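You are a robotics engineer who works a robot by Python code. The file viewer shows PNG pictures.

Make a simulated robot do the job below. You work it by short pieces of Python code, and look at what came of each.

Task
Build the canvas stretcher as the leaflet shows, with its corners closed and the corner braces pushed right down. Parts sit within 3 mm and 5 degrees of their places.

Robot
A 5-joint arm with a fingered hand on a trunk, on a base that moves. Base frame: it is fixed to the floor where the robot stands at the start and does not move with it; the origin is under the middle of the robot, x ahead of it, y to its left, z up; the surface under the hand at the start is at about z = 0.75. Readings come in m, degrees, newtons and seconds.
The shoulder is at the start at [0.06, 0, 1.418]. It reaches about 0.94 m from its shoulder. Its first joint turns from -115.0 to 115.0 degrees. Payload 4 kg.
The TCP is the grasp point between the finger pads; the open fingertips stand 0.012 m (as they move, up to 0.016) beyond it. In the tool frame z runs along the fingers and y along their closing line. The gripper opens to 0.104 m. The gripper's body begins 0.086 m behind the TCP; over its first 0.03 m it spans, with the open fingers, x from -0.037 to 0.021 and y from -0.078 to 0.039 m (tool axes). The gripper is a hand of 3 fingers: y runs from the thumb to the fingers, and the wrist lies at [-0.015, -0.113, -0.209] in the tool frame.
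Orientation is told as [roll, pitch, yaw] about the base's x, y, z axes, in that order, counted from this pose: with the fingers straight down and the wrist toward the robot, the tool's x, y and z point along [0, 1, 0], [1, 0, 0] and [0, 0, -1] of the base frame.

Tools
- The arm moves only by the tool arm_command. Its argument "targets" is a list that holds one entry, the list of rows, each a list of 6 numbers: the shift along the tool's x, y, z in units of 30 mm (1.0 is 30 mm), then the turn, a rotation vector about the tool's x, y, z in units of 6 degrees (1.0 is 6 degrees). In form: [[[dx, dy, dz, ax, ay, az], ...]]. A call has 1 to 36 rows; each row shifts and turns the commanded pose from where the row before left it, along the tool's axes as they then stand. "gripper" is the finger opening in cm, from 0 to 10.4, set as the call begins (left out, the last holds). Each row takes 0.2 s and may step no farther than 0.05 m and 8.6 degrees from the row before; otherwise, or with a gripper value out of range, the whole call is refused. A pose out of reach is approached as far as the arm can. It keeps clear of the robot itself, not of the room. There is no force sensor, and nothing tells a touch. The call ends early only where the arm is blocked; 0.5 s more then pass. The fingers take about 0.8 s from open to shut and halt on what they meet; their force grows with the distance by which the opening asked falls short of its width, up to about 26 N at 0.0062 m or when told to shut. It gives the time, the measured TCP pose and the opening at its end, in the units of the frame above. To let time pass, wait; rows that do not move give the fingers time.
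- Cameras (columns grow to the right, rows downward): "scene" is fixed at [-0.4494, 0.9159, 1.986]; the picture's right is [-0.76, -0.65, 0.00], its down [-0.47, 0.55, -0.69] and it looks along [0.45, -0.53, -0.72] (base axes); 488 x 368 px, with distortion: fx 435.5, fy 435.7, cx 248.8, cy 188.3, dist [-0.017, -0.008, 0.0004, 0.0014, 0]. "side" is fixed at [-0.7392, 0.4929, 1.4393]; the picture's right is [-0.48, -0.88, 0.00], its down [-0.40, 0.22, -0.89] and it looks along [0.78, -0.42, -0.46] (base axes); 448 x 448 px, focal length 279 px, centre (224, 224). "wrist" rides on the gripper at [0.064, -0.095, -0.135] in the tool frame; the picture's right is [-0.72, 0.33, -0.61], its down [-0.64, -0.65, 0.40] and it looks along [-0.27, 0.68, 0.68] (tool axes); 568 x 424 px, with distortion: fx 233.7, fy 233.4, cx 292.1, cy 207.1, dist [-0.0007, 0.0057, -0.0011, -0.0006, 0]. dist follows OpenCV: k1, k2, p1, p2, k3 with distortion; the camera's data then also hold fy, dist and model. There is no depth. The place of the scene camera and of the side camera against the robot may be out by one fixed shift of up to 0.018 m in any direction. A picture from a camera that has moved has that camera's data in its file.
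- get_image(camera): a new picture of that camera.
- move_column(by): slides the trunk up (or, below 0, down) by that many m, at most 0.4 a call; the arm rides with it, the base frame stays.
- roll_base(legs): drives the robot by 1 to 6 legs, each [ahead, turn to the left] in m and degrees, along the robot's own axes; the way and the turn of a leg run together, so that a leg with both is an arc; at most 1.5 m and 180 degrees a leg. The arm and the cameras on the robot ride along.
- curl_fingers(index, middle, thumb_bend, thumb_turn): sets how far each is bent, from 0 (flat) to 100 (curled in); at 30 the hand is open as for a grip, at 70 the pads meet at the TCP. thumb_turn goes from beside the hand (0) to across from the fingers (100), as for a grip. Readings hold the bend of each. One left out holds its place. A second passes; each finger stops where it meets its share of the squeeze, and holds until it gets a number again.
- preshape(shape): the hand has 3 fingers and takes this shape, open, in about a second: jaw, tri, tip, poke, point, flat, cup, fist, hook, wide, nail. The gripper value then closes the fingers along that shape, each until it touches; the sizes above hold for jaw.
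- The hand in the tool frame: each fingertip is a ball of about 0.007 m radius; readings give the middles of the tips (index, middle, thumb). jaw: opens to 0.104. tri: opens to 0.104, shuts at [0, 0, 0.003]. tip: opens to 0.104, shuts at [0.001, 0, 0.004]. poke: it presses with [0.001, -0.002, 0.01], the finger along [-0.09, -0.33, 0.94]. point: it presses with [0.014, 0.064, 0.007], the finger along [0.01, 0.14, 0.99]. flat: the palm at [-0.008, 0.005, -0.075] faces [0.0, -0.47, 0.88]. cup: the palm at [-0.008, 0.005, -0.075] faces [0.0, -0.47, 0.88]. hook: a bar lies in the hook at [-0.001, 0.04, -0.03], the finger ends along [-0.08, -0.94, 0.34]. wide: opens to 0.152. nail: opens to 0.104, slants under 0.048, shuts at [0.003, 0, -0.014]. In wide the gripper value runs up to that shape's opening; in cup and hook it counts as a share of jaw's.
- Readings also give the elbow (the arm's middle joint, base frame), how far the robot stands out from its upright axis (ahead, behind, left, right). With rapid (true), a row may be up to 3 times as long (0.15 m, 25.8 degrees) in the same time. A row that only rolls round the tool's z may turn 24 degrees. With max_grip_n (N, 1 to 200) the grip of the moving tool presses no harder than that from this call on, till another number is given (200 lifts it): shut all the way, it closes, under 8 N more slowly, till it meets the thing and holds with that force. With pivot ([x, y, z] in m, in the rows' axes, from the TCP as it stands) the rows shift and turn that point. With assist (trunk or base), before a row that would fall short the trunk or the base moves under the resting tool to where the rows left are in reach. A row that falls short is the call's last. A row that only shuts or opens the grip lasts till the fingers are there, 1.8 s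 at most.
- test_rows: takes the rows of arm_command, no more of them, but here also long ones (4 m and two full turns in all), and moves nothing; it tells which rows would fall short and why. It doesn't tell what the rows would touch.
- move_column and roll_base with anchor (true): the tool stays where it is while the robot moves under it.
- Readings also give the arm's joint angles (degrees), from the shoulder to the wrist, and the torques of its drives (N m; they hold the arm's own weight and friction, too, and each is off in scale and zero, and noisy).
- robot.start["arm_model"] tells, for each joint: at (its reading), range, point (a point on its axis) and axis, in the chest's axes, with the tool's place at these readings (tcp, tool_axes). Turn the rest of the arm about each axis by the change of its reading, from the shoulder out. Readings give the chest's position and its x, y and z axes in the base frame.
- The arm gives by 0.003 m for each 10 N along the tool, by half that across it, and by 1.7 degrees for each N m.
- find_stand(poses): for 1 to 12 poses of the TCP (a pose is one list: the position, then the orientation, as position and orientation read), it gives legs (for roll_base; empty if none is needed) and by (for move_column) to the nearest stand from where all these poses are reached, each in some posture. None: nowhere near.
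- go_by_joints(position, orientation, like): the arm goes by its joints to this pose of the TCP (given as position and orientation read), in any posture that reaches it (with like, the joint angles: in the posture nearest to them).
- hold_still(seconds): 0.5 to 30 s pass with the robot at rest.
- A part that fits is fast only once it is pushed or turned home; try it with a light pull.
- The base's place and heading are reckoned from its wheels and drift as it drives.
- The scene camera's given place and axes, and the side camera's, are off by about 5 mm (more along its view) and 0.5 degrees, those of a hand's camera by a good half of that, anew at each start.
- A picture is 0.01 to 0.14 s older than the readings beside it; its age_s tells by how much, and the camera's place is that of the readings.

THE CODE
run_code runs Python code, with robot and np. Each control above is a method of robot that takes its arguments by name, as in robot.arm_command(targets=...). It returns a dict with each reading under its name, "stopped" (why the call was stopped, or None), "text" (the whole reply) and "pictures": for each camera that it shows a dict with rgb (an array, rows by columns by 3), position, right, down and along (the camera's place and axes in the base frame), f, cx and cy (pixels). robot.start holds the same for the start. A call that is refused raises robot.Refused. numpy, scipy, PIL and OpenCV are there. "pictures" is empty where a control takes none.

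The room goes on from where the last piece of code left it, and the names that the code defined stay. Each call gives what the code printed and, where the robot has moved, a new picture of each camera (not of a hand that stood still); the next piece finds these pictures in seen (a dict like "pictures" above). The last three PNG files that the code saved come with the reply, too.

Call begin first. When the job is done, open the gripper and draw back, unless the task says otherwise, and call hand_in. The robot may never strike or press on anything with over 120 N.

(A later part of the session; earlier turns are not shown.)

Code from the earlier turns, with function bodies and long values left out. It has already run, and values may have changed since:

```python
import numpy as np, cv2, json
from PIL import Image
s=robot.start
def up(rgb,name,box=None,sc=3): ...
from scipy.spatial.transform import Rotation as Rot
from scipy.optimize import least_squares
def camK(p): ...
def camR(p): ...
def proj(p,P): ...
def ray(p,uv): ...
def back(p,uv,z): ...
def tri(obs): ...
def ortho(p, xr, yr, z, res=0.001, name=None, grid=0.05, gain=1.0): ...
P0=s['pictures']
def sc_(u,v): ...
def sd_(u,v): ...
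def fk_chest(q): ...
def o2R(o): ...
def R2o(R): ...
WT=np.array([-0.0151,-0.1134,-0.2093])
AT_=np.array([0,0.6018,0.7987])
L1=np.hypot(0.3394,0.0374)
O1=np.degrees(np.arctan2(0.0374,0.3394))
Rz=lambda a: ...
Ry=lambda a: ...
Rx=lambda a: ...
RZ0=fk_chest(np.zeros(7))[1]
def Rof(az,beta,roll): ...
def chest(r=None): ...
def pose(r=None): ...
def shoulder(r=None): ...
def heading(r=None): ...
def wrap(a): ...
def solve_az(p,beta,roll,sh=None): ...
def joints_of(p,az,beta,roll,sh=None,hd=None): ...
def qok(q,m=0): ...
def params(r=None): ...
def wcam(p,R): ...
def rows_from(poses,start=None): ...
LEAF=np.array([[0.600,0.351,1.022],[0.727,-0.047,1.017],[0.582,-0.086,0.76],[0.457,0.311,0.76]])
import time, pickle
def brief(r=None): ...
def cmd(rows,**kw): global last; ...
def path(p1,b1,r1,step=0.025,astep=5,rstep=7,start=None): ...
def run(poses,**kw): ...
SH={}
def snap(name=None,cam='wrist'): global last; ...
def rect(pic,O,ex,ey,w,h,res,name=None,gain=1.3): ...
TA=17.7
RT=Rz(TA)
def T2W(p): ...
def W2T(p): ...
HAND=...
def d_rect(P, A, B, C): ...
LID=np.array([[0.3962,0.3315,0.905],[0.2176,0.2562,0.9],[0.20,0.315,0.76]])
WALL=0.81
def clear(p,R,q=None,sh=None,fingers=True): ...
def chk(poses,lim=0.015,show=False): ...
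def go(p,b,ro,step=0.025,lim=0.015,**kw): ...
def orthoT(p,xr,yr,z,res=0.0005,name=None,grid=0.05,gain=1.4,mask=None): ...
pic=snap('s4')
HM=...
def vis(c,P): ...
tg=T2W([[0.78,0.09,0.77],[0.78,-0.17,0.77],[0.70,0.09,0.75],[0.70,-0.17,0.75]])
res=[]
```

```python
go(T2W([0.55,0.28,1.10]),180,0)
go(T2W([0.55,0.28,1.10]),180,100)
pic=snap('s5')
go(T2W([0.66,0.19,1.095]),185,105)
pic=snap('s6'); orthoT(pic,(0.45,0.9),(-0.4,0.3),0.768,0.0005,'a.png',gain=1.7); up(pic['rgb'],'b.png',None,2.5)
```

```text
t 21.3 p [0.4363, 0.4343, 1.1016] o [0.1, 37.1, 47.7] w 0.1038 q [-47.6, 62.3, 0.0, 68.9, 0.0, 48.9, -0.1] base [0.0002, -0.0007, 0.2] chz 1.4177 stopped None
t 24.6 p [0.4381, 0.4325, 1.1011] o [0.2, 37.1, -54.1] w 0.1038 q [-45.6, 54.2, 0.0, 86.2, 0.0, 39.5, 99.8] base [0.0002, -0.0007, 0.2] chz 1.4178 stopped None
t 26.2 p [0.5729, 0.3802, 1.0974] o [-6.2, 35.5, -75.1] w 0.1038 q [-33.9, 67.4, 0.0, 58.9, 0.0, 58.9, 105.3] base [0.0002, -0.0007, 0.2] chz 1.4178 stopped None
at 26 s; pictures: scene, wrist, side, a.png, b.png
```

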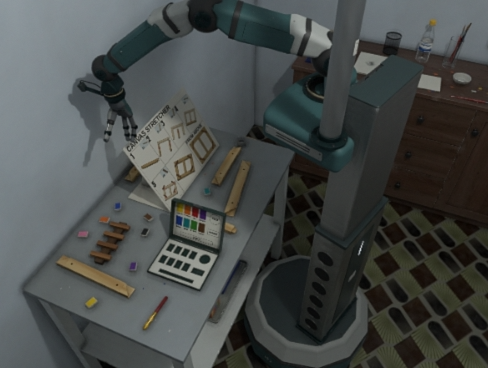

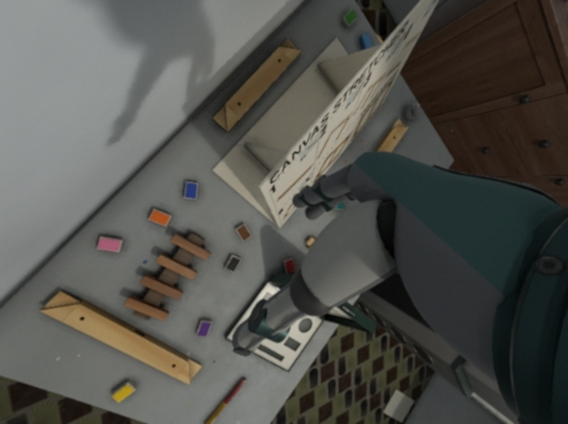

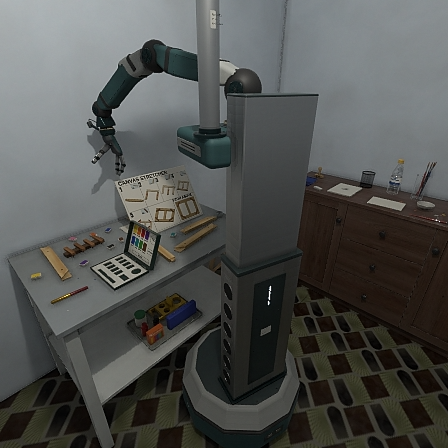

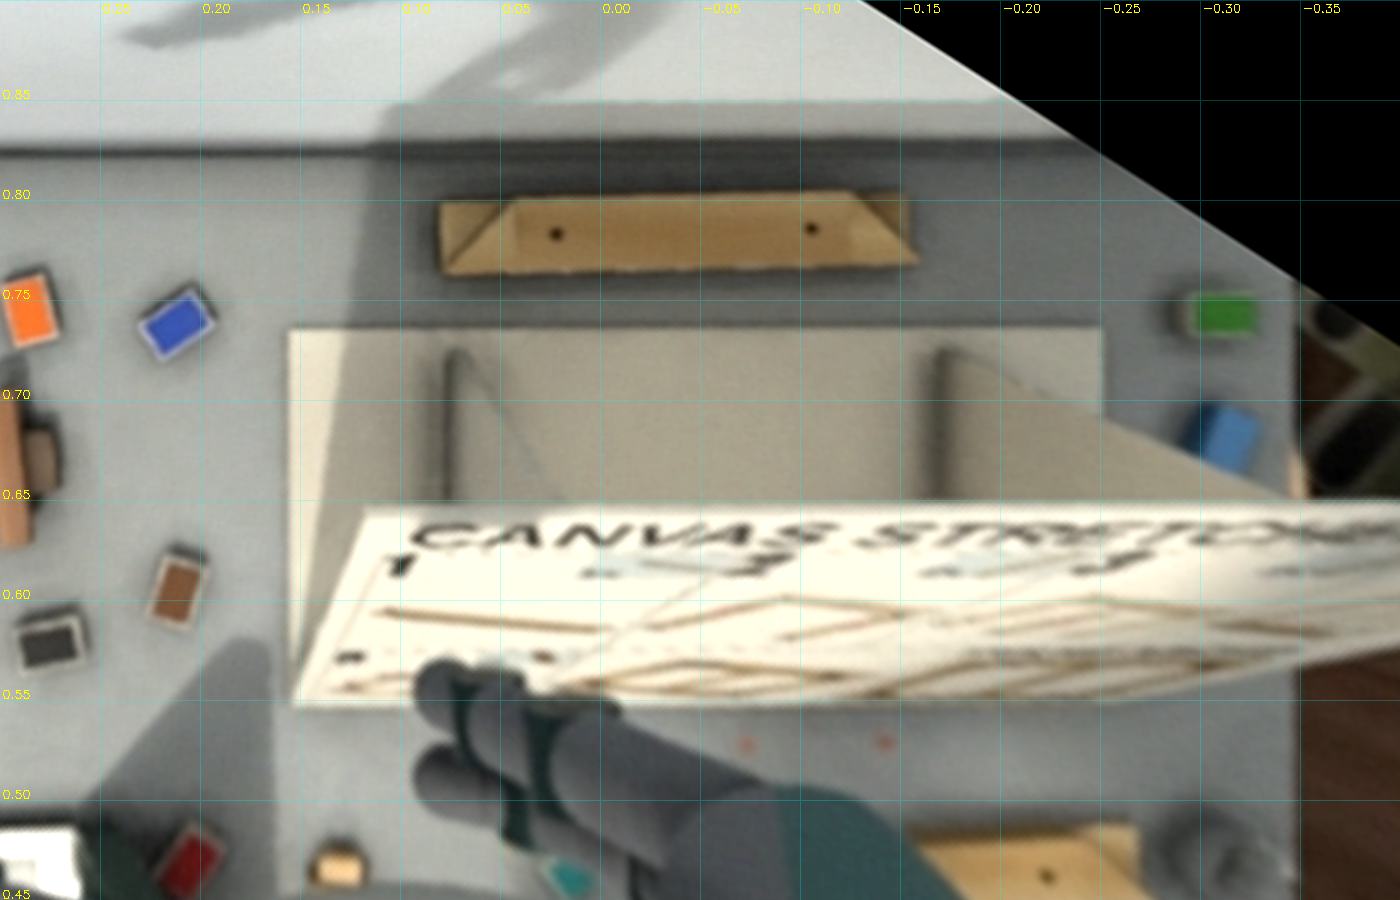

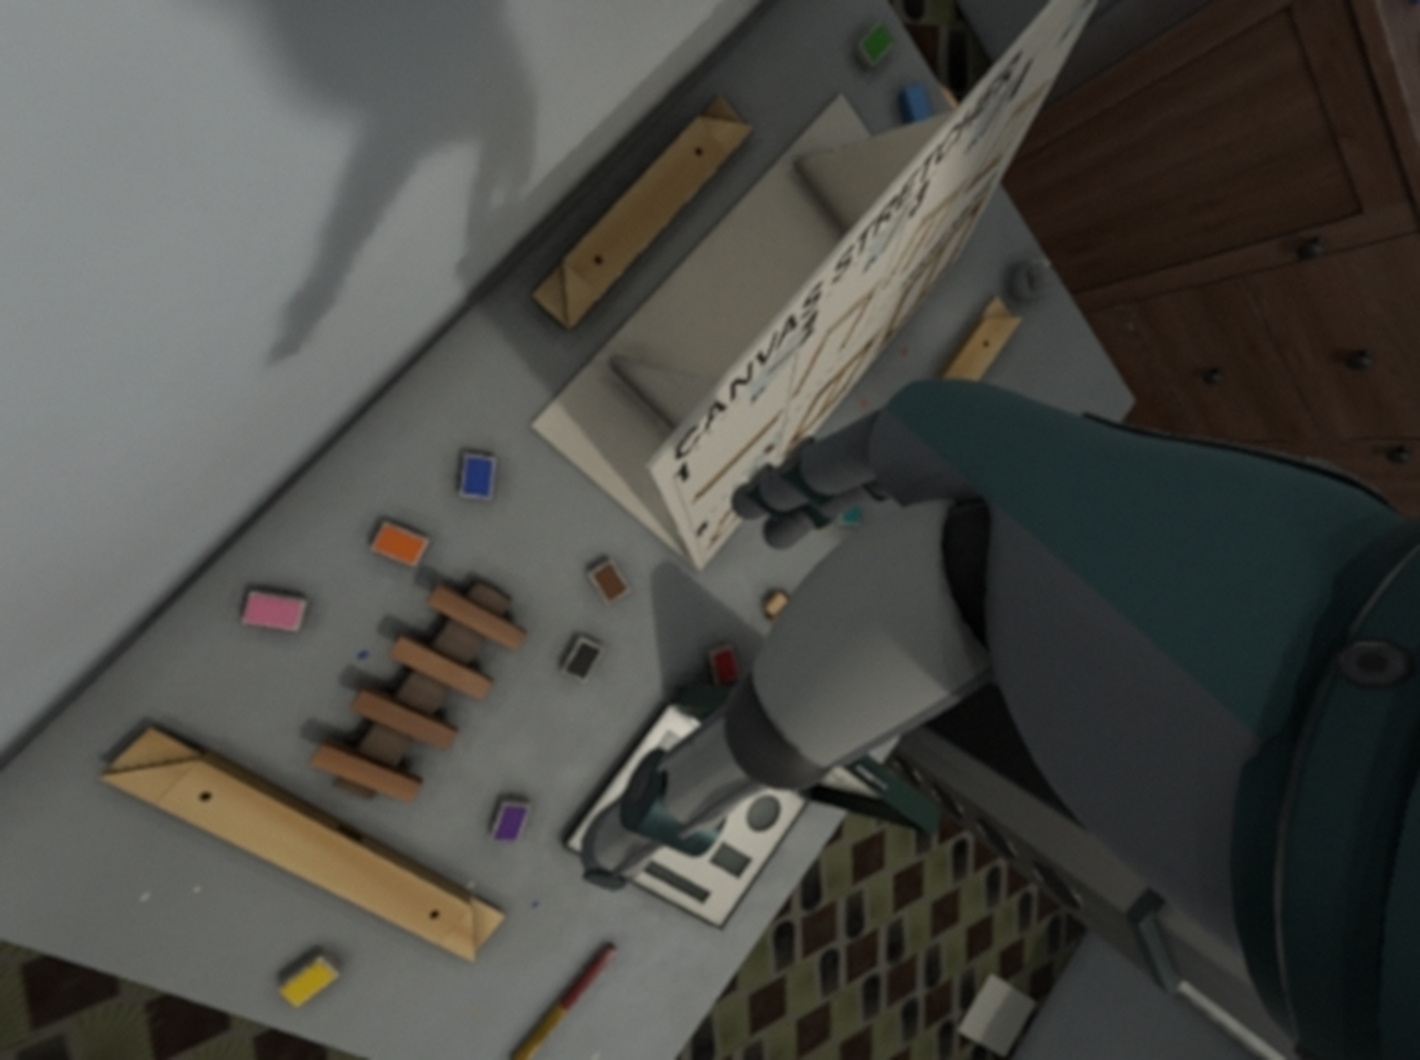

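```python
go(T2W([0.55,0.33,1.06]),180,105); snap('s7')
go(T2W([0.55,0.40,0.97]),175,60); snap('s8')
go(T2W([0.58,0.36,0.92]),165,10); snap('s9')
go(T2W([0.55,0.40,0.98]),170,-50); snap('s10')
def sheet(names,fn,sc=1.3,cols=2):
    ims=[cv2.resize(np.clip(SH[n]['rgb']*1.3,0,255).astype(np.uint8),None,fx=sc,fy=sc,interpolation=cv2.INTER_CUBIC) for n in names]
    while len(ims)%cols: ims.append(ims[0]*0)
    Image.fromarray(np.vstack([np.hstack(ims[i:i+cols]) for i in range(0,len(ims),cols)])).save(fn)
sheet(['s7','s8','s9','s10'],'a.png')
```

```text
t 28.2 p [0.4206, 0.4821, 1.058] o [-0.4, 36.9, -55.0] w 0.1038 q [-50.4, 63.1, 0.0, 76.5, 0.0, 40.7, 105.2] base [0.0002, -0.0007, 0.2] chz 1.4178 stopped None
t 30.4 p [0.4054, 0.5452, 0.9706] o [5.2, 34.3, -2.3] w 0.1038 q [-54.4, 83.9, 0.0, 48.4, 0.0, 42.6, 59.8] base [0.0002, -0.0007, 0.2] chz 1.4178 stopped None
t 32.7 p [0.4432, 0.5209, 0.9185] o [2.8, 22.3, 43.0] w 0.1038 q [-51.8, 90.2, 0.0, 45.0, 0.0, 29.7, 10.2] base [0.0002, -0.0007, 0.2] chz 1.4178 stopped None
t 35.6 p [0.4023, 0.5483, 0.9777] o [-9.4, 29.8, 104.2] w 0.1038 q [-59.6, 84.1, 0.0, 45.9, 0.0, 39.4, -49.8] base [0.0002, -0.0007, 0.2] chz 1.4177 stopped None
at 36 s; pictures: scene, wrist, side, a.png
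```

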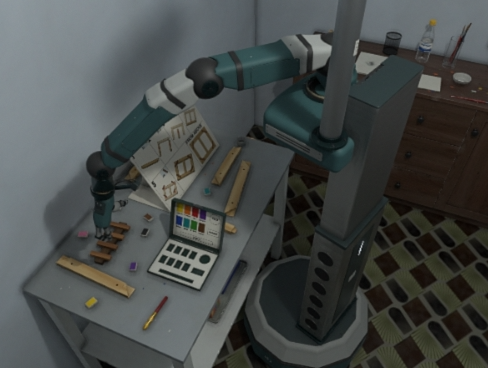

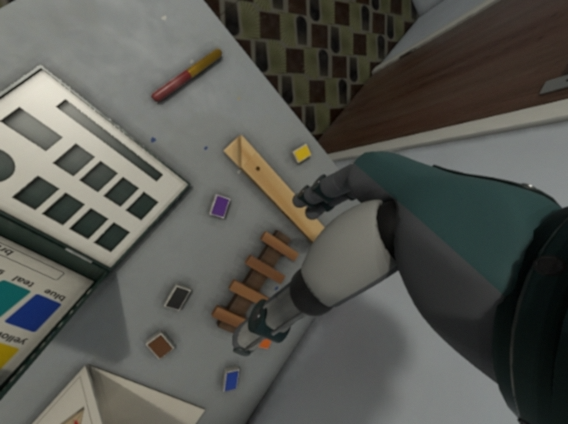

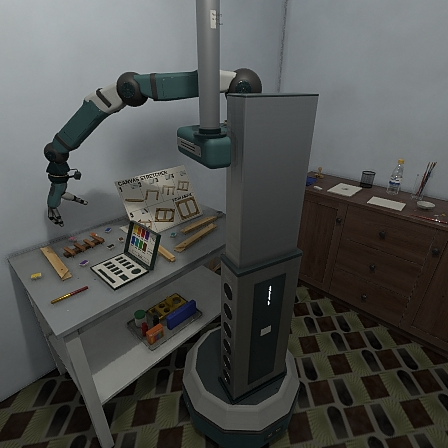

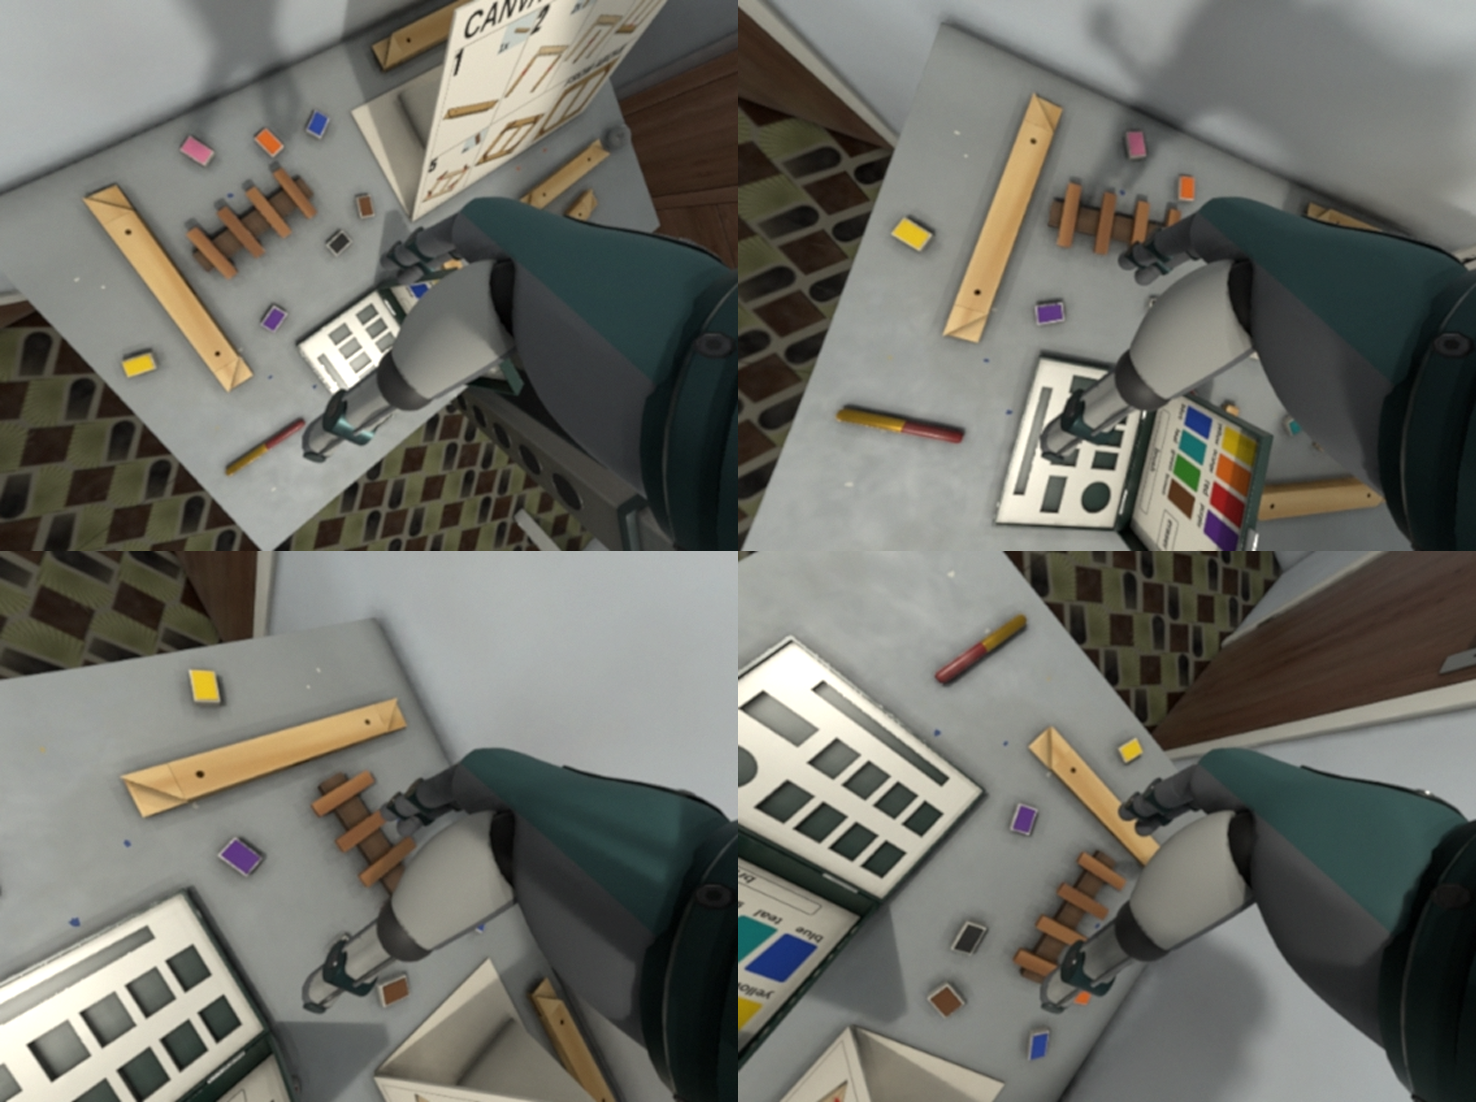

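```python
go(T2W([0.47,0.36,1.05]),175,0)
go(T2W([0.39,0.0,1.03]),180,0); snap('s11')
go(T2W([0.37,-0.08,0.95]),180,70); snap('s12')
go(T2W([0.37,-0.12,0.92]),175,-50); snap('s13')
go(T2W([0.42,-0.16,0.83]),140,0); snap('s14')
go(T2W([0.42,-0.02,0.83]),140,0); snap('s15')
sheet(['s11','s12','s13','s14'],'a.png'); up(SH['s14']['rgb'],'b.png',(0,0,380,380),4); up(SH['s15']['rgb'],'c.png',(0,0,380,380),4)
```

```text
t 37.9 p [0.3391, 0.4871, 1.0524] o [0.0, 32.3, 58.4] w 0.1038 q [-58.7, 63.1, 0.0, 77.1, 0.0, 35.1, 0.3] base [0.0002, -0.0007, 0.2] chz 1.4177 stopped None
t 41.3 p [0.3687, 0.1182, 1.0312] o [-0.1, 36.5, 17.9] w 0.1038 q [-18.4, 49.0, 0.0, 123.4, 0.0, 7.2, 0.6] base [0.0002, -0.0007, 0.2] chz 1.4182 stopped None
t 44.6 p [0.3787, 0.0378, 0.9504] o [-0.5, 37.1, -70.8] w 0.1038 q [0.2, 62.2, 0.0, 123.7, 0.0, -5.6, 70.3] base [0.0002, -0.0007, 0.2] chz 1.419 stopped None
t 48.8 p [0.3883, -0.0017, 0.9208] o [-4.9, 33.4, 50.0] w 0.1038 q [-2.6, 67.5, 0.0, 116.6, 0.0, -9.5, -50.3] base [0.0002, -0.0007, 0.2] chz 1.4189 stopped None
t 52.4 p [0.4497, -0.0266, 0.8297] o [-0.2, -2.8, -5.8] w 0.1038 q [6.1, 89.9, 0.0, 107.9, 0.0, -57.6, -0.3] base [0.0002, -0.0007, 0.2] chz 1.419 stopped None
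t 54.3 p [0.4051, 0.1098, 0.8307] o [0.1, -3.3, 15.0] w 0.1038 q [-15.2, 91.1, 0.0, 111.7, 0.0, -63.1, 0.1] base [0.0002, -0.0007, 0.2] chz 1.4189 stopped None
at 54 s; pictures: scene, wrist, side, a.png, b.png, c.png
```

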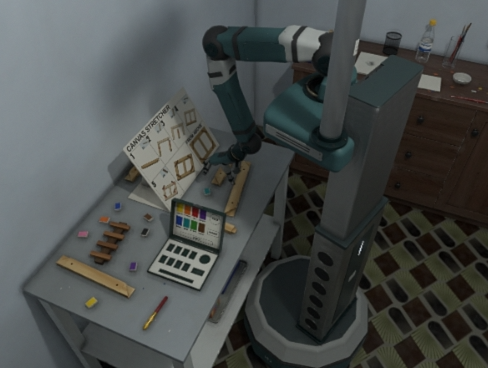

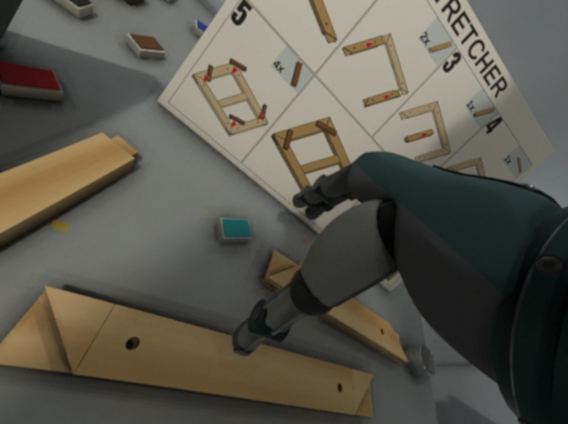

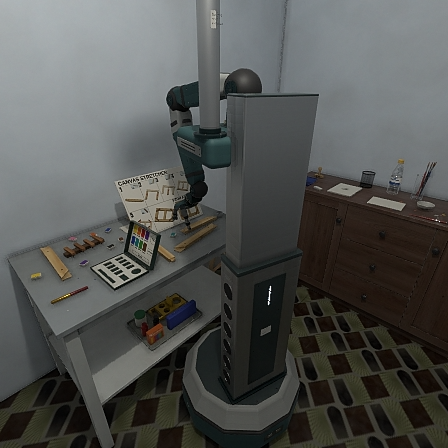

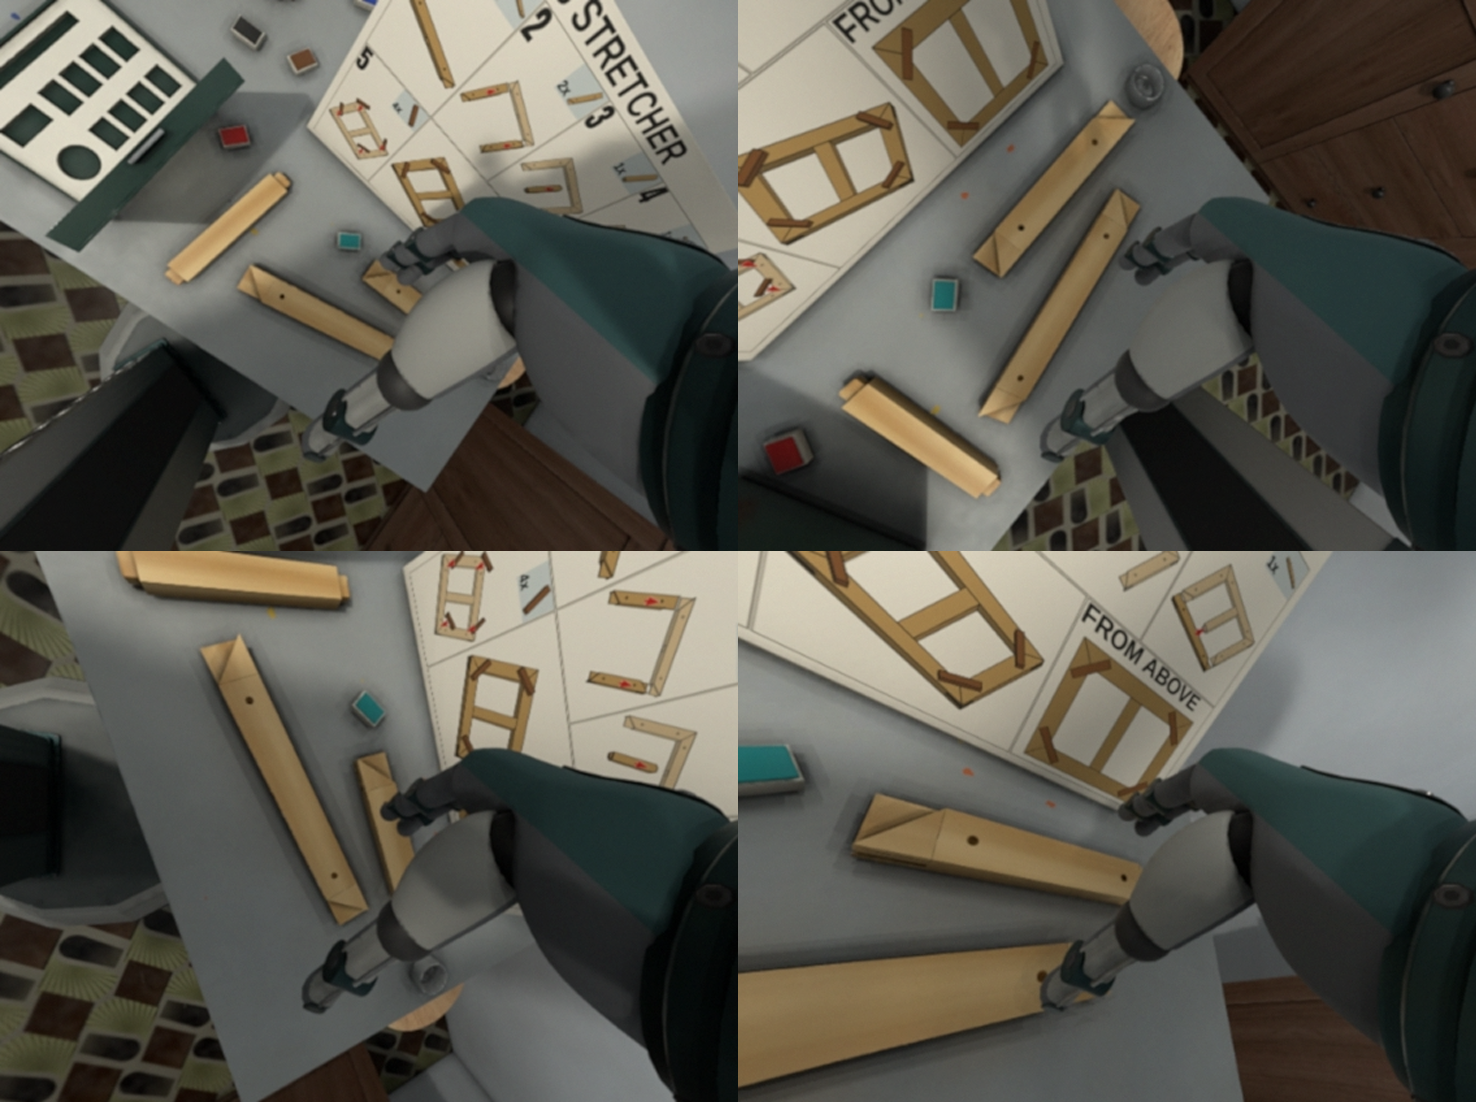

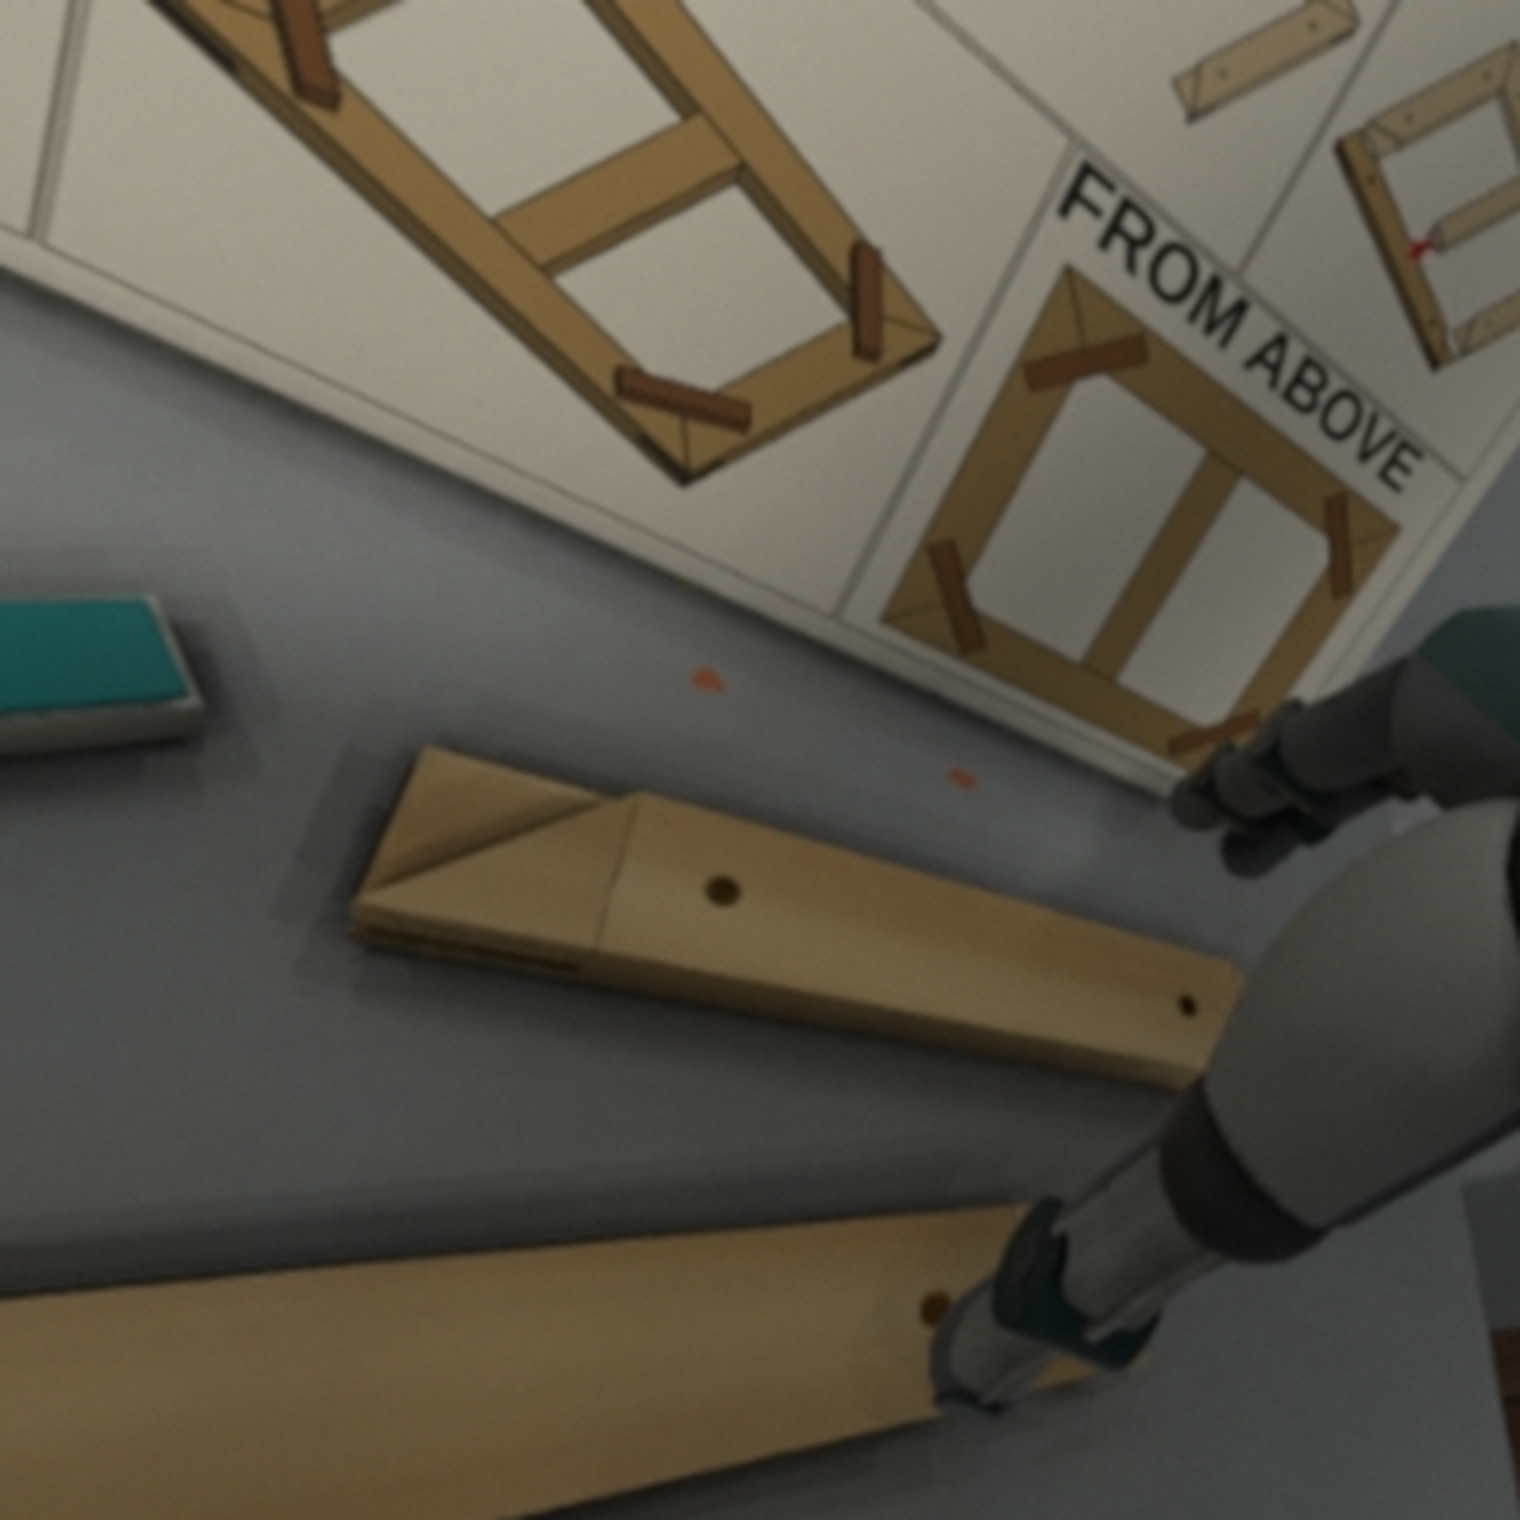

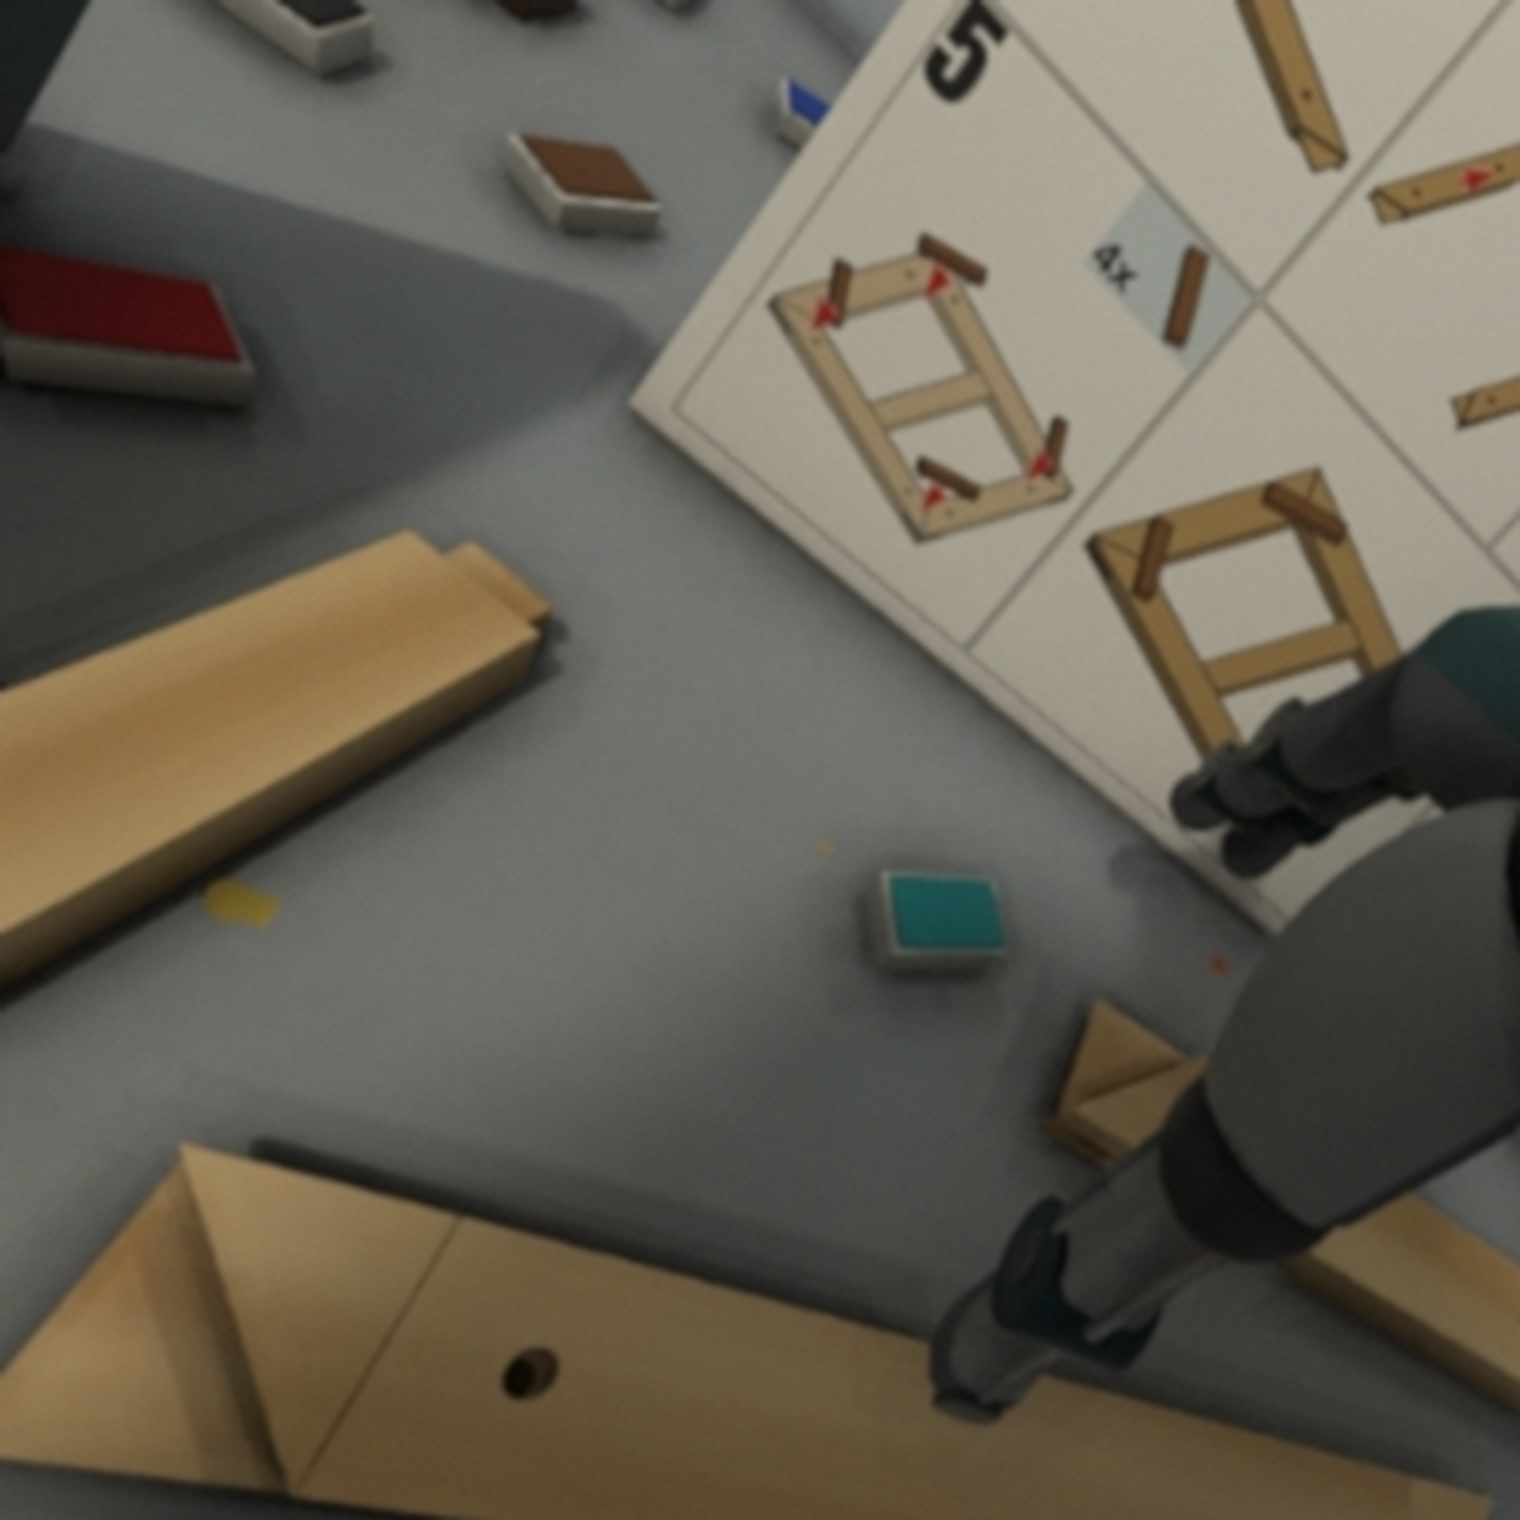

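```python
FEAT={ 'L1a':([0.718,0.490,0.768],'hole'),'L1b':([0.531,0.496,0.768],'hole'),'L2a':([0.341,0.028,0.768],'hole'),'L2b':([0.376,-0.157,0.768],'hole'),
'S1a':([0.451,-0.098,0.768],'hole'),'S1b':([0.458,-0.225,0.768],'hole'),'S2a':([0.777,0.02,0.768],'hole'),'S2b':([0.78,-0.108,0.768],'hole'),
'o1':([0.520,-0.088,0.75],'orange'),'o2':([0.521,-0.160,0.75],'orange'),'b1':([0.456,0.468,0.75],'blue'),'b2':([0.401,0.425,0.75],'blue'),'b3':([0.705,0.366,0.75],'blue'),
'w1':([0.70,0.575,0.75],'white'),'w2':([0.678,0.558,0.75],'white'),'w3':([0.304,0.56,0.75],'white'),'y1':([0.383,0.111,0.75],'yellow'),'y2':([0.462,0.036,0.75],'yellow'),
'teal':([0.459,0.005,0.762],'pan'),'purple':([0.528,0.412,0.762],'pan'),'yel':([0.572,0.577,0.762],'pan'),'pink':([0.767,0.37,0.762],'pan'),'orng':([0.737,0.285,0.762],'pan'),'blue':([0.73,0.21,0.762],'pan'),'red':([0.455,0.2,0.762],'pan'),'brown':([0.598,0.21,0.762],'pan')}
def patch(pic,Pw,half,res):
    a=np.arange(-half,half+res/2,res); A,B=np.meshgrid(-a,-a,indexing='ij')
    off=T2W(np.c_[A.ravel(),B.ravel(),np.zeros(A.size)])
    uv=proj(pic,Pw+off).astype(np.float32)
    u=uv[:,0].reshape(A.shape);v=uv[:,1].reshape(A.shape)
    return cv2.remap(pic['rgb'].astype(np.float32),u,v,cv2.INTER_CUBIC),u,v,(Pw+off).reshape(A.shape+(3,))
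from scipy import ndimage as ndi
def blob(pic,Pw,kind,search=0.012,usemask=True):
    big=kind=='pan'; half=search+(0.022 if big else 0.006); res=0.0005 if big else 0.00025
    if usemask:
        if vis(pic,[Pw])[0]<(18 if big else 6): return None
    im,u,v,PP=patch(pic,Pw,half,res); im=np.maximum(im,1); n=im.shape[0]
    L=im.mean(2); r_,g_,b_=im[...,0],im[...,1],im[...,2]
    if kind=='hole': f=-np.log(L)
    elif kind=='white': f=np.log(L)
    elif kind=='orange': f=(r_-g_)/L
    elif kind=='yellow': f=(r_+g_-2*b_)/2/L
    elif kind=='blue': f=(b_-r_)/L
    else: f=(im.max(2)-im.min(2))/L
    yy,xx=np.mgrid[:n,:n]; d=np.hypot(yy-n//2,xx-n//2)*res
    if big: f=f-np.percentile(f,30); g=ndi.gaussian_filter(f,0.005/res)
    else:
        f=ndi.gaussian_filter(f,0.0004/res); k=int(0.012/res)|1
        f=f-cv2.morphologyEx(f,cv2.MORPH_OPEN,cv2.getStructuringElement(cv2.MORPH_ELLIPSE,(k,k)))
        g=ndi.gaussian_filter(f,0.0015/res)-ndi.gaussian_filter(f,0.004/res)
    g[d>search]=-9; i,j=np.unravel_index(g.argmax(),g.shape)
    pk=ndi.gaussian_filter(f,1.5)[i,j]
    if pk<{'hole':0.3,'white':0.08,'orange':0.12,'yellow':0.1,'blue':0.15,'pan':0.25}[kind]: return None
    lab,_=ndi.label(f>0.5*pk); m=lab==lab[i,j]
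    if lab[i,j]==0 or m[0].any() or m[-1].any() or m[:,0].any() or m[:,-1].any(): return None
    area=m.sum()*res*res*1e6
    if big and not 330<area<620: return None
    if not big and area>70: return None
    if (u[m].min()<1)|(v[m].min()<1)|(u[m].max()>pic['rgb'].shape[1]-2)|(v[m].max()>pic['rgb'].shape[0]-2): return None
    if kind=='hole':
        cv=np.linalg.eigvalsh(np.cov(np.c_[yy[m],xx[m]].T))
        if cv[1]>3*cv[0]: return None
    w=np.clip(f-0.5*pk,0,0.15*pk)*m
    C=(PP*w[...,None]).sum((0,1))/w.sum()
    return proj(pic,C)[0],C,area,pk
SH['s0']=dict(P0['wrist']); SH['s0']['rd']={k:v for k,v in s.items() if k not in('pictures','text')}
OBS=[]
for n,pic in SH.items():
    line=[]
    for k,(P,kind) in FEAT.items():
        b=blob(pic,T2W(P),kind,0.016 if k not in('w1','w2') else 0.012)
        if b is not None: OBS.append((n,k,b[0])); line.append('%s(%.0f,%.0f|%.0f)'%(k,*(1000*(W2T(b[1])-P))[:2],b[2]))
    print(n,' '.join(line))
```

```text
l1 L2b(-1,-2|25) S1a(-1,-2|23) S1b(-2,-2|18) o1(-6,1|33) o2(-5,2|37)
l2 S1a(-1,-3|30) o1(-5,1|32) o2(-5,1|34) orng(2,-3|530)
l3 L1a(-1,-3|27) y2(0,1|8) pink(3,-3|582) orng(3,-4|491) blue(4,-2|430) brown(1,-2|497)
s1 L2a(-0,1|23) L2b(0,1|13) S1a(0,1|17) S1b(0,-0|21) o1(-3,5|30) o2(-3,5|35) y2(1,6|17) teal(1,4|495)
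s2 L2a(-1,0|12) o1(-5,4|36) y1(0,1|45) y2(-0,4|26) teal(-0,3|436) red(5,5|519)
s3 L1a(1,0|21) L1b(0,1|16) L2a(-1,-4|17) L2b(-1,-5|21) S1a(0,-4|21) S1b(-0,-6|24) o2(-4,-1|44) b1(-1,-1|23) b2(0,-1|23) b3(1,0|32) w3(-1,-1|26) y1(1,-3|27) purple(1,1|428) pink(4,-1|578) orng(5,-2|487)
s4 L1a(1,1|18) L1b(0,1|18) L2a(-2,-6|16) S2a(4,-3|24) o1(-4,-4|39) b1(-1,-2|21) b2(-0,-2|22) b3(2,0|30) w1(2,-0|25) w2(2,0|16) y1(-12,9|35) y2(0,-1|35) teal(-0,-5|480) purple(0,1|430) yel(1,3|530)
s5 L1a(3,5|16) L1b(2,6|17) S1b(3,5|30) S2a(4,4|19) S2b(3,6|22) o1(-2,7|50) o2(-1,8|49) b2(1,4|33) b3(3,5|31) w1(4,5|21) w2(3,6|15) w3(-1,5|30) purple(2,6|412) yel(3,8|552) pink(6,3|593) orng(6,2|508) blue(6,3|422) brown(3,3|413)
s6 L1a(5,6|14) L1b(3,7|17) S1b(4,2|32) S2a(6,2|18) S2b(6,2|16) o2(-0,5|49) b3(5,5|27) w1(5,7|24) w2(5,7|16) purple(2,6|413) yel(4,10|565) pink(8,4|598) orng(8,2|511) blue(8,2|430) brown(4,2|425)
s7 L1a(5,4|18) L1b(4,4|15) S1a(4,1|28) S1b(4,1|28) S2a(6,2|17) o1(-1,4|43) o2(-0,5|45) b1(2,1|28) b2(3,2|27) b3(5,3|28) w1(6,3|19) w2(5,4|15) w3(1,2|31) purple(3,4|414) yel(5,6|550) pink(8,1|588) orng(8,0|506) blue(8,1|430) brown(5,0|433)
s8 L1a(2,3|20) L1b(1,2|13) L2a(-0,-5|19) L2b(1,-4|24) b1(-1,-0|19) b2(-1,-1|21) b3(3,2|30) w1(3,2|21) w2(2,3|14) w3(-4,0|26) y1(6,3|31) purple(1,2|450) yel(2,5|544) pink(6,1|586)
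s9 L1a(1,0|19) L1b(1,0|21) S2a(4,-3|18) b1(-0,-2|15) b2(1,-2|23) w1(2,-1|21) w2(2,-1|15) purple(1,0|485) yel(2,2|541)
s10 L1b(3,-0|18) b1(2,-3|19) b2(3,-3|19) w3(2,-3|26) purple(3,-1|440) yel(4,1|523) blue(9,-5|465) brown(4,-5|491)
s11 L2a(-1,-1|14) b2(-1,-0|22) y1(-0,-1|42) teal(-1,1|422) red(5,3|490) brown(-1,-1|472)
s12 L2a(1,0|20) L2b(2,1|22) S1a(2,1|13) S1b(2,-0|22) o1(-2,4|30) o2(-2,4|34) y1(3,1|42) y2(3,5|19) teal(3,3|476) red(8,6|564)
s13 L2a(-0,-3|25) L2b(-0,-2|22) y1(1,-2|45) y2(1,1|22) teal(1,-0|467)
s14 S1a(0,-1|27) S1b(-0,-2|16) o1(-4,2|32) o2(-4,2|38)
s15 L2a(-1,-0|18) L2b(-0,-2|19) S1b(1,-4|24) y1(1,-0|54) y2(2,3|15) teal(1,1|517) brown(2,0|502)
s0 L2b(-1,1|24) S1b(-2,0|20)
at 54 s; pictures: none, as the robot has not moved
```

```python
def adj(pic,dm,dp=None):
    # dm: mount correction in the camera frame (3 shift, 3 rotvec); dp: pose correction in world about the camera
    M=camR(pic); q=dict(pic)
    pos=pic['position']+M.T@dm[:3]; M2=Rot.from_rotvec(dm[3:6]).as_matrix().T@M
    if dp is not None:
        tcp=np.array(pic['rd']['position']); Rr=Rot.from_rotvec(dp[3:]).as_matrix()
        pos=tcp+Rr@(pos-tcp)+dp[:3]; M2=M2@Rr.T
    q['position']=pos; q['right'],q['down'],q['along']=M2; return q
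def BA(OBS,sp=0.0005,sr=0.15):
    names=sorted({o[0] for o in OBS}); keys=sorted({o[1] for o in OBS})
    X0=np.array([T2W(FEAT[k][0]) for k in keys])
    by={n:[(keys.index(k),uv) for m,k,uv in OBS if m==n] for n in names}
    def un(x): return x[:6],x[6:6+3*len(keys)].reshape(-1,3)+X0,x[6+3*len(keys):].reshape(-1,6)
    def f(x,raw=False):
        dm,X,dp=un(x); r=[]
        for i,n in enumerate(names):
            c=adj(SH[n],dm,dp[i]); idx=[a for a,_ in by[n]]
            e=proj(c,X[idx])-np.array([b for _,b in by[n]])
            wgt=np.array([0.6 if FEAT[keys[a]][1]=='pan' else 0.25 for a in idx])
            r.append(e.ravel() if raw else (e/wgt[:,None]).ravel())
        if raw: return np.concatenate(r)
        r.append((dp[:,:3]/sp).ravel()); r.append((dp[:,3:]/np.radians(sr)).ravel()); r.append(dm[:3]/0.005); r.append(dm[3:]/np.radians(0.6))
        return np.concatenate(r)
    x=np.zeros(6+3*len(keys)+6*len(names))
    sol=least_squares(f,x,loss='soft_l1',f_scale=2,x_scale=0.001,max_nfev=30)
    dm,X,dp=un(sol.x); e=f(sol.x,True).reshape(-1,2)
    cov=np.linalg.inv(sol.jac.T@sol.jac)
    return dm,dict(zip(keys,X)),dict(zip(names,dp)),e,[(n,keys[a]) for n in names for a,_ in by[n]],np.sqrt(np.diag(cov))
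O2_=[o for o in OBS if (o[0],o[1]) not in [('s4','y1'),('s8','y1')]]
t0=time.time(); DM,XF,DP,e,lab,sd=BA(O2_); print(time.time()-t0)
print('mount mm',DM[:3]*1000,'deg',np.degrees(DM[3:]),'sd',sd[:3]*1000,np.degrees(sd[3:6]))
print('rms',np.sqrt((e**2).mean()),[(l,np.round(x,1)) for l,x in zip(lab,e) if np.abs(x).max()>0.9])
for k,v in XF.items(): print(k,W2T(v))
for k,v in DP.items(): print(k,np.round(v[:3]*1000,1),np.round(np.degrees(v[3:]),2))
```

```text
6.139063119888306
mount mm [0.4795 0.5047 0.9934] deg [0.2102 0.1816 0.3041] sd [0.4549 0.3755 0.4772] [0.0599 0.062  0.0552]
rms 0.09681767171094477 []
L1a [0.7222 0.4902 0.7695]
L1b [0.5347 0.4971 0.7688]
L2a [0.342  0.0263 0.7678]
L2b [ 0.3769 -0.1585  0.7684]
S1a [ 0.4523 -0.0999  0.7684]
S1b [ 0.4587 -0.2275  0.7684]
S2a [0.7814 0.0183 0.7683]
S2b [ 0.7839 -0.1097  0.768 ]
b1 [0.4586 0.4668 0.7512]
b2 [0.4045 0.4244 0.7502]
b3 [0.7088 0.3663 0.7517]
blue [0.7363 0.2084 0.7641]
brown [0.6015 0.2083 0.763 ]
o1 [ 0.5172 -0.0864  0.7507]
o2 [ 0.5185 -0.1581  0.7507]
orng [0.7437 0.2827 0.7642]
pink [0.7735 0.3686 0.7643]
purple [0.5314 0.4131 0.7639]
red [0.4632 0.2016 0.7635]
teal [0.461  0.005  0.7634]
w1 [0.705  0.5741 0.7514]
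w2 [0.6827 0.5576 0.7516]
w3 [0.3072 0.5592 0.751 ]
y1 [0.3862 0.1094 0.7508]
y2 [0.4646 0.038  0.7507]
yel [0.5771 0.5794 0.7633]
l1 [-0.4  0.3 -0.1] [0.13 0.1  0.  ]
l2 [ 0.1  0.2 -0.1] [ 0.05 -0.02 -0.03]
l3 [-0.   0.2 -0.1] [-0.01  0.   -0.02]
s0 [0.2 0.1 0. ] [ 0.04 -0.02 -0.  ]
s1 [-0.2 -0.3 -0.2] [-0.11  0.11  0.02]
s10 [ 0.2 -0.2  0. ] [-0.07 -0.    0.02]
s11 [ 0.1 -0.2  0.3] [ 0.09  0.   -0.04]
s12 [-0.  -0.1  0.7] [0.04 0.01 0.02]
s13 [-0.4  0.   0.3] [0.02 0.08 0.02]
s14 [ 0.   0.6 -0. ] [ 0.05 -0.01  0.06]
s15 [ 0.7 -0.4 -0.7] [-0.01  0.1   0.04]
s2 [ 0.1 -0.5  0.2] [-0.14 -0.14 -0.01]
s3 [-0.1  0.2 -0.4] [ 0.01 -0.02  0.05]
s4 [ 0.2 -0.1 -0.6] [ 0.03 -0.03 -0.  ]
s5 [ 0.1 -0.2  1.1] [-0.09 -0.12  0.03]
s6 [-0.2 -0.3 -0.2] [-0.05  0.07  0.05]
s7 [-0.5 -0.   0.2] [0.05 0.11 0.04]
s8 [ 0.2  0.4 -1.1] [-0.03 -0.09 -0.1 ]
s9 [0.1 0.2 0.6] [ 0.06 -0.02  0.01]
at 54 s; pictures: none, as the robot has not moved
```

```python
RAW=dict(SH)
for n in list(SH): 
    SH[n]=adj(RAW[n],DM,DP.get(n))
_c=adj(P0['wrist'],DM); p_,R_=pose(s); 
# averaged nominal mount
CPs=[];CRs=[]
for n,pic in RAW.items():
    p_,R_=pose(pic['rd']); c=adj(pic,DM); CPs.append(R_.T@(c['position']-p_)); CRs.append(camR(c)@R_)
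CP=np.mean(CPs,0); U,_,V=np.linalg.svd(np.mean(CRs,0)); CR=U@V; print(CP,np.std(CPs,0),CR)
def local(pic,O,ang,ur,vr,z,res=0.0002,grid=0.01,gain=1.5):
    # picture right = direction ang (table frame), picture up = ang+90
    us=np.arange(ur[0],ur[1],res); vs=np.arange(vr[1],vr[0],-res); U,V=np.meshgrid(us,vs)
    c,s_=np.cos(np.radians(ang)),np.sin(np.radians(ang))
    P=np.c_[O[0]+U.ravel()*c-V.ravel()*s_,O[1]+U.ravel()*s_+V.ravel()*c,np.full(U.size,z)]
    uv=proj(pic,T2W(P)).astype(np.float32)
    im=cv2.remap(pic['rgb'],uv[:,0].reshape(U.shape),uv[:,1].reshape(U.shape),cv2.INTER_CUBIC)
    im=np.clip(im*float(gain),0,255).astype(np.uint8)
    if grid:
        ov=im.copy()
        for u in np.arange(np.ceil(ur[0]/grid),np.floor(ur[1]/grid)+1)*grid:
            x=int(round((u-ur[0])/res)); cv2.line(ov,(x,0),(x,im.shape[0]),(0,255,255),1)
            for I in(im,ov): cv2.putText(I,'%d'%round(u*1000),(x+1,10),0,0.33,(255,255,0),1)
        for v in np.arange(np.ceil(vr[0]/grid),np.floor(vr[1]/grid)+1)*grid:
            y=int(round((vr[1]-v)/res)); cv2.line(ov,(0,y),(im.shape[1],y),(0,255,255),1)
            for I in(im,ov): cv2.putText(I,'%d'%round(v*1000),(1,y-1),0,0.33,(255,255,0),1)
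        im=cv2.addWeighted(im,0.75,ov,0.25,0)
    return im
def barpose(a,b):
    a=W2T(a);b=W2T(b); return (a+b)/2,np.degrees(np.arctan2(b[1]-a[1],b[0]-a[0])),np.linalg.norm(a-b)
ims=[]
for k,n in(('L2','s13'),('L1','s9'),('S1','s12'),('S2','s6')):
    O,an,l=barpose(XF[k+'a'],XF[k+'b']); print(k,O,an,l); ims.append(local(SH[n],O,an,(-0.16,0.16),(-0.03,0.03),0.7685))
ims.append(local(SH['s2'],(0.370,0.133),-4,(-0.16,0.16),(-0.03,0.03),0.7685))
Image.fromarray(np.vstack(ims)).save('a.png')
```

```text
[ 0.063  -0.095  -0.1348] [0.0007 0.0012 0.0012] [[-0.722   0.3206 -0.6132]
 [-0.6379 -0.6517  0.4103]
 [-0.268   0.6874  0.675 ]]
L2 [ 0.3595 -0.0661  0.7681] -79.29613927728298 0.1881116473971085
L1 [0.6284 0.4937 0.7691] 177.87795492281694 0.18760162815810688
S1 [ 0.4555 -0.1637  0.7684] -87.14229942232681 0.12769473619784474
S2 [ 0.7827 -0.0457  0.7682] -88.8760271673903 0.12806411293044898
at 54 s; pictures: a.png
```

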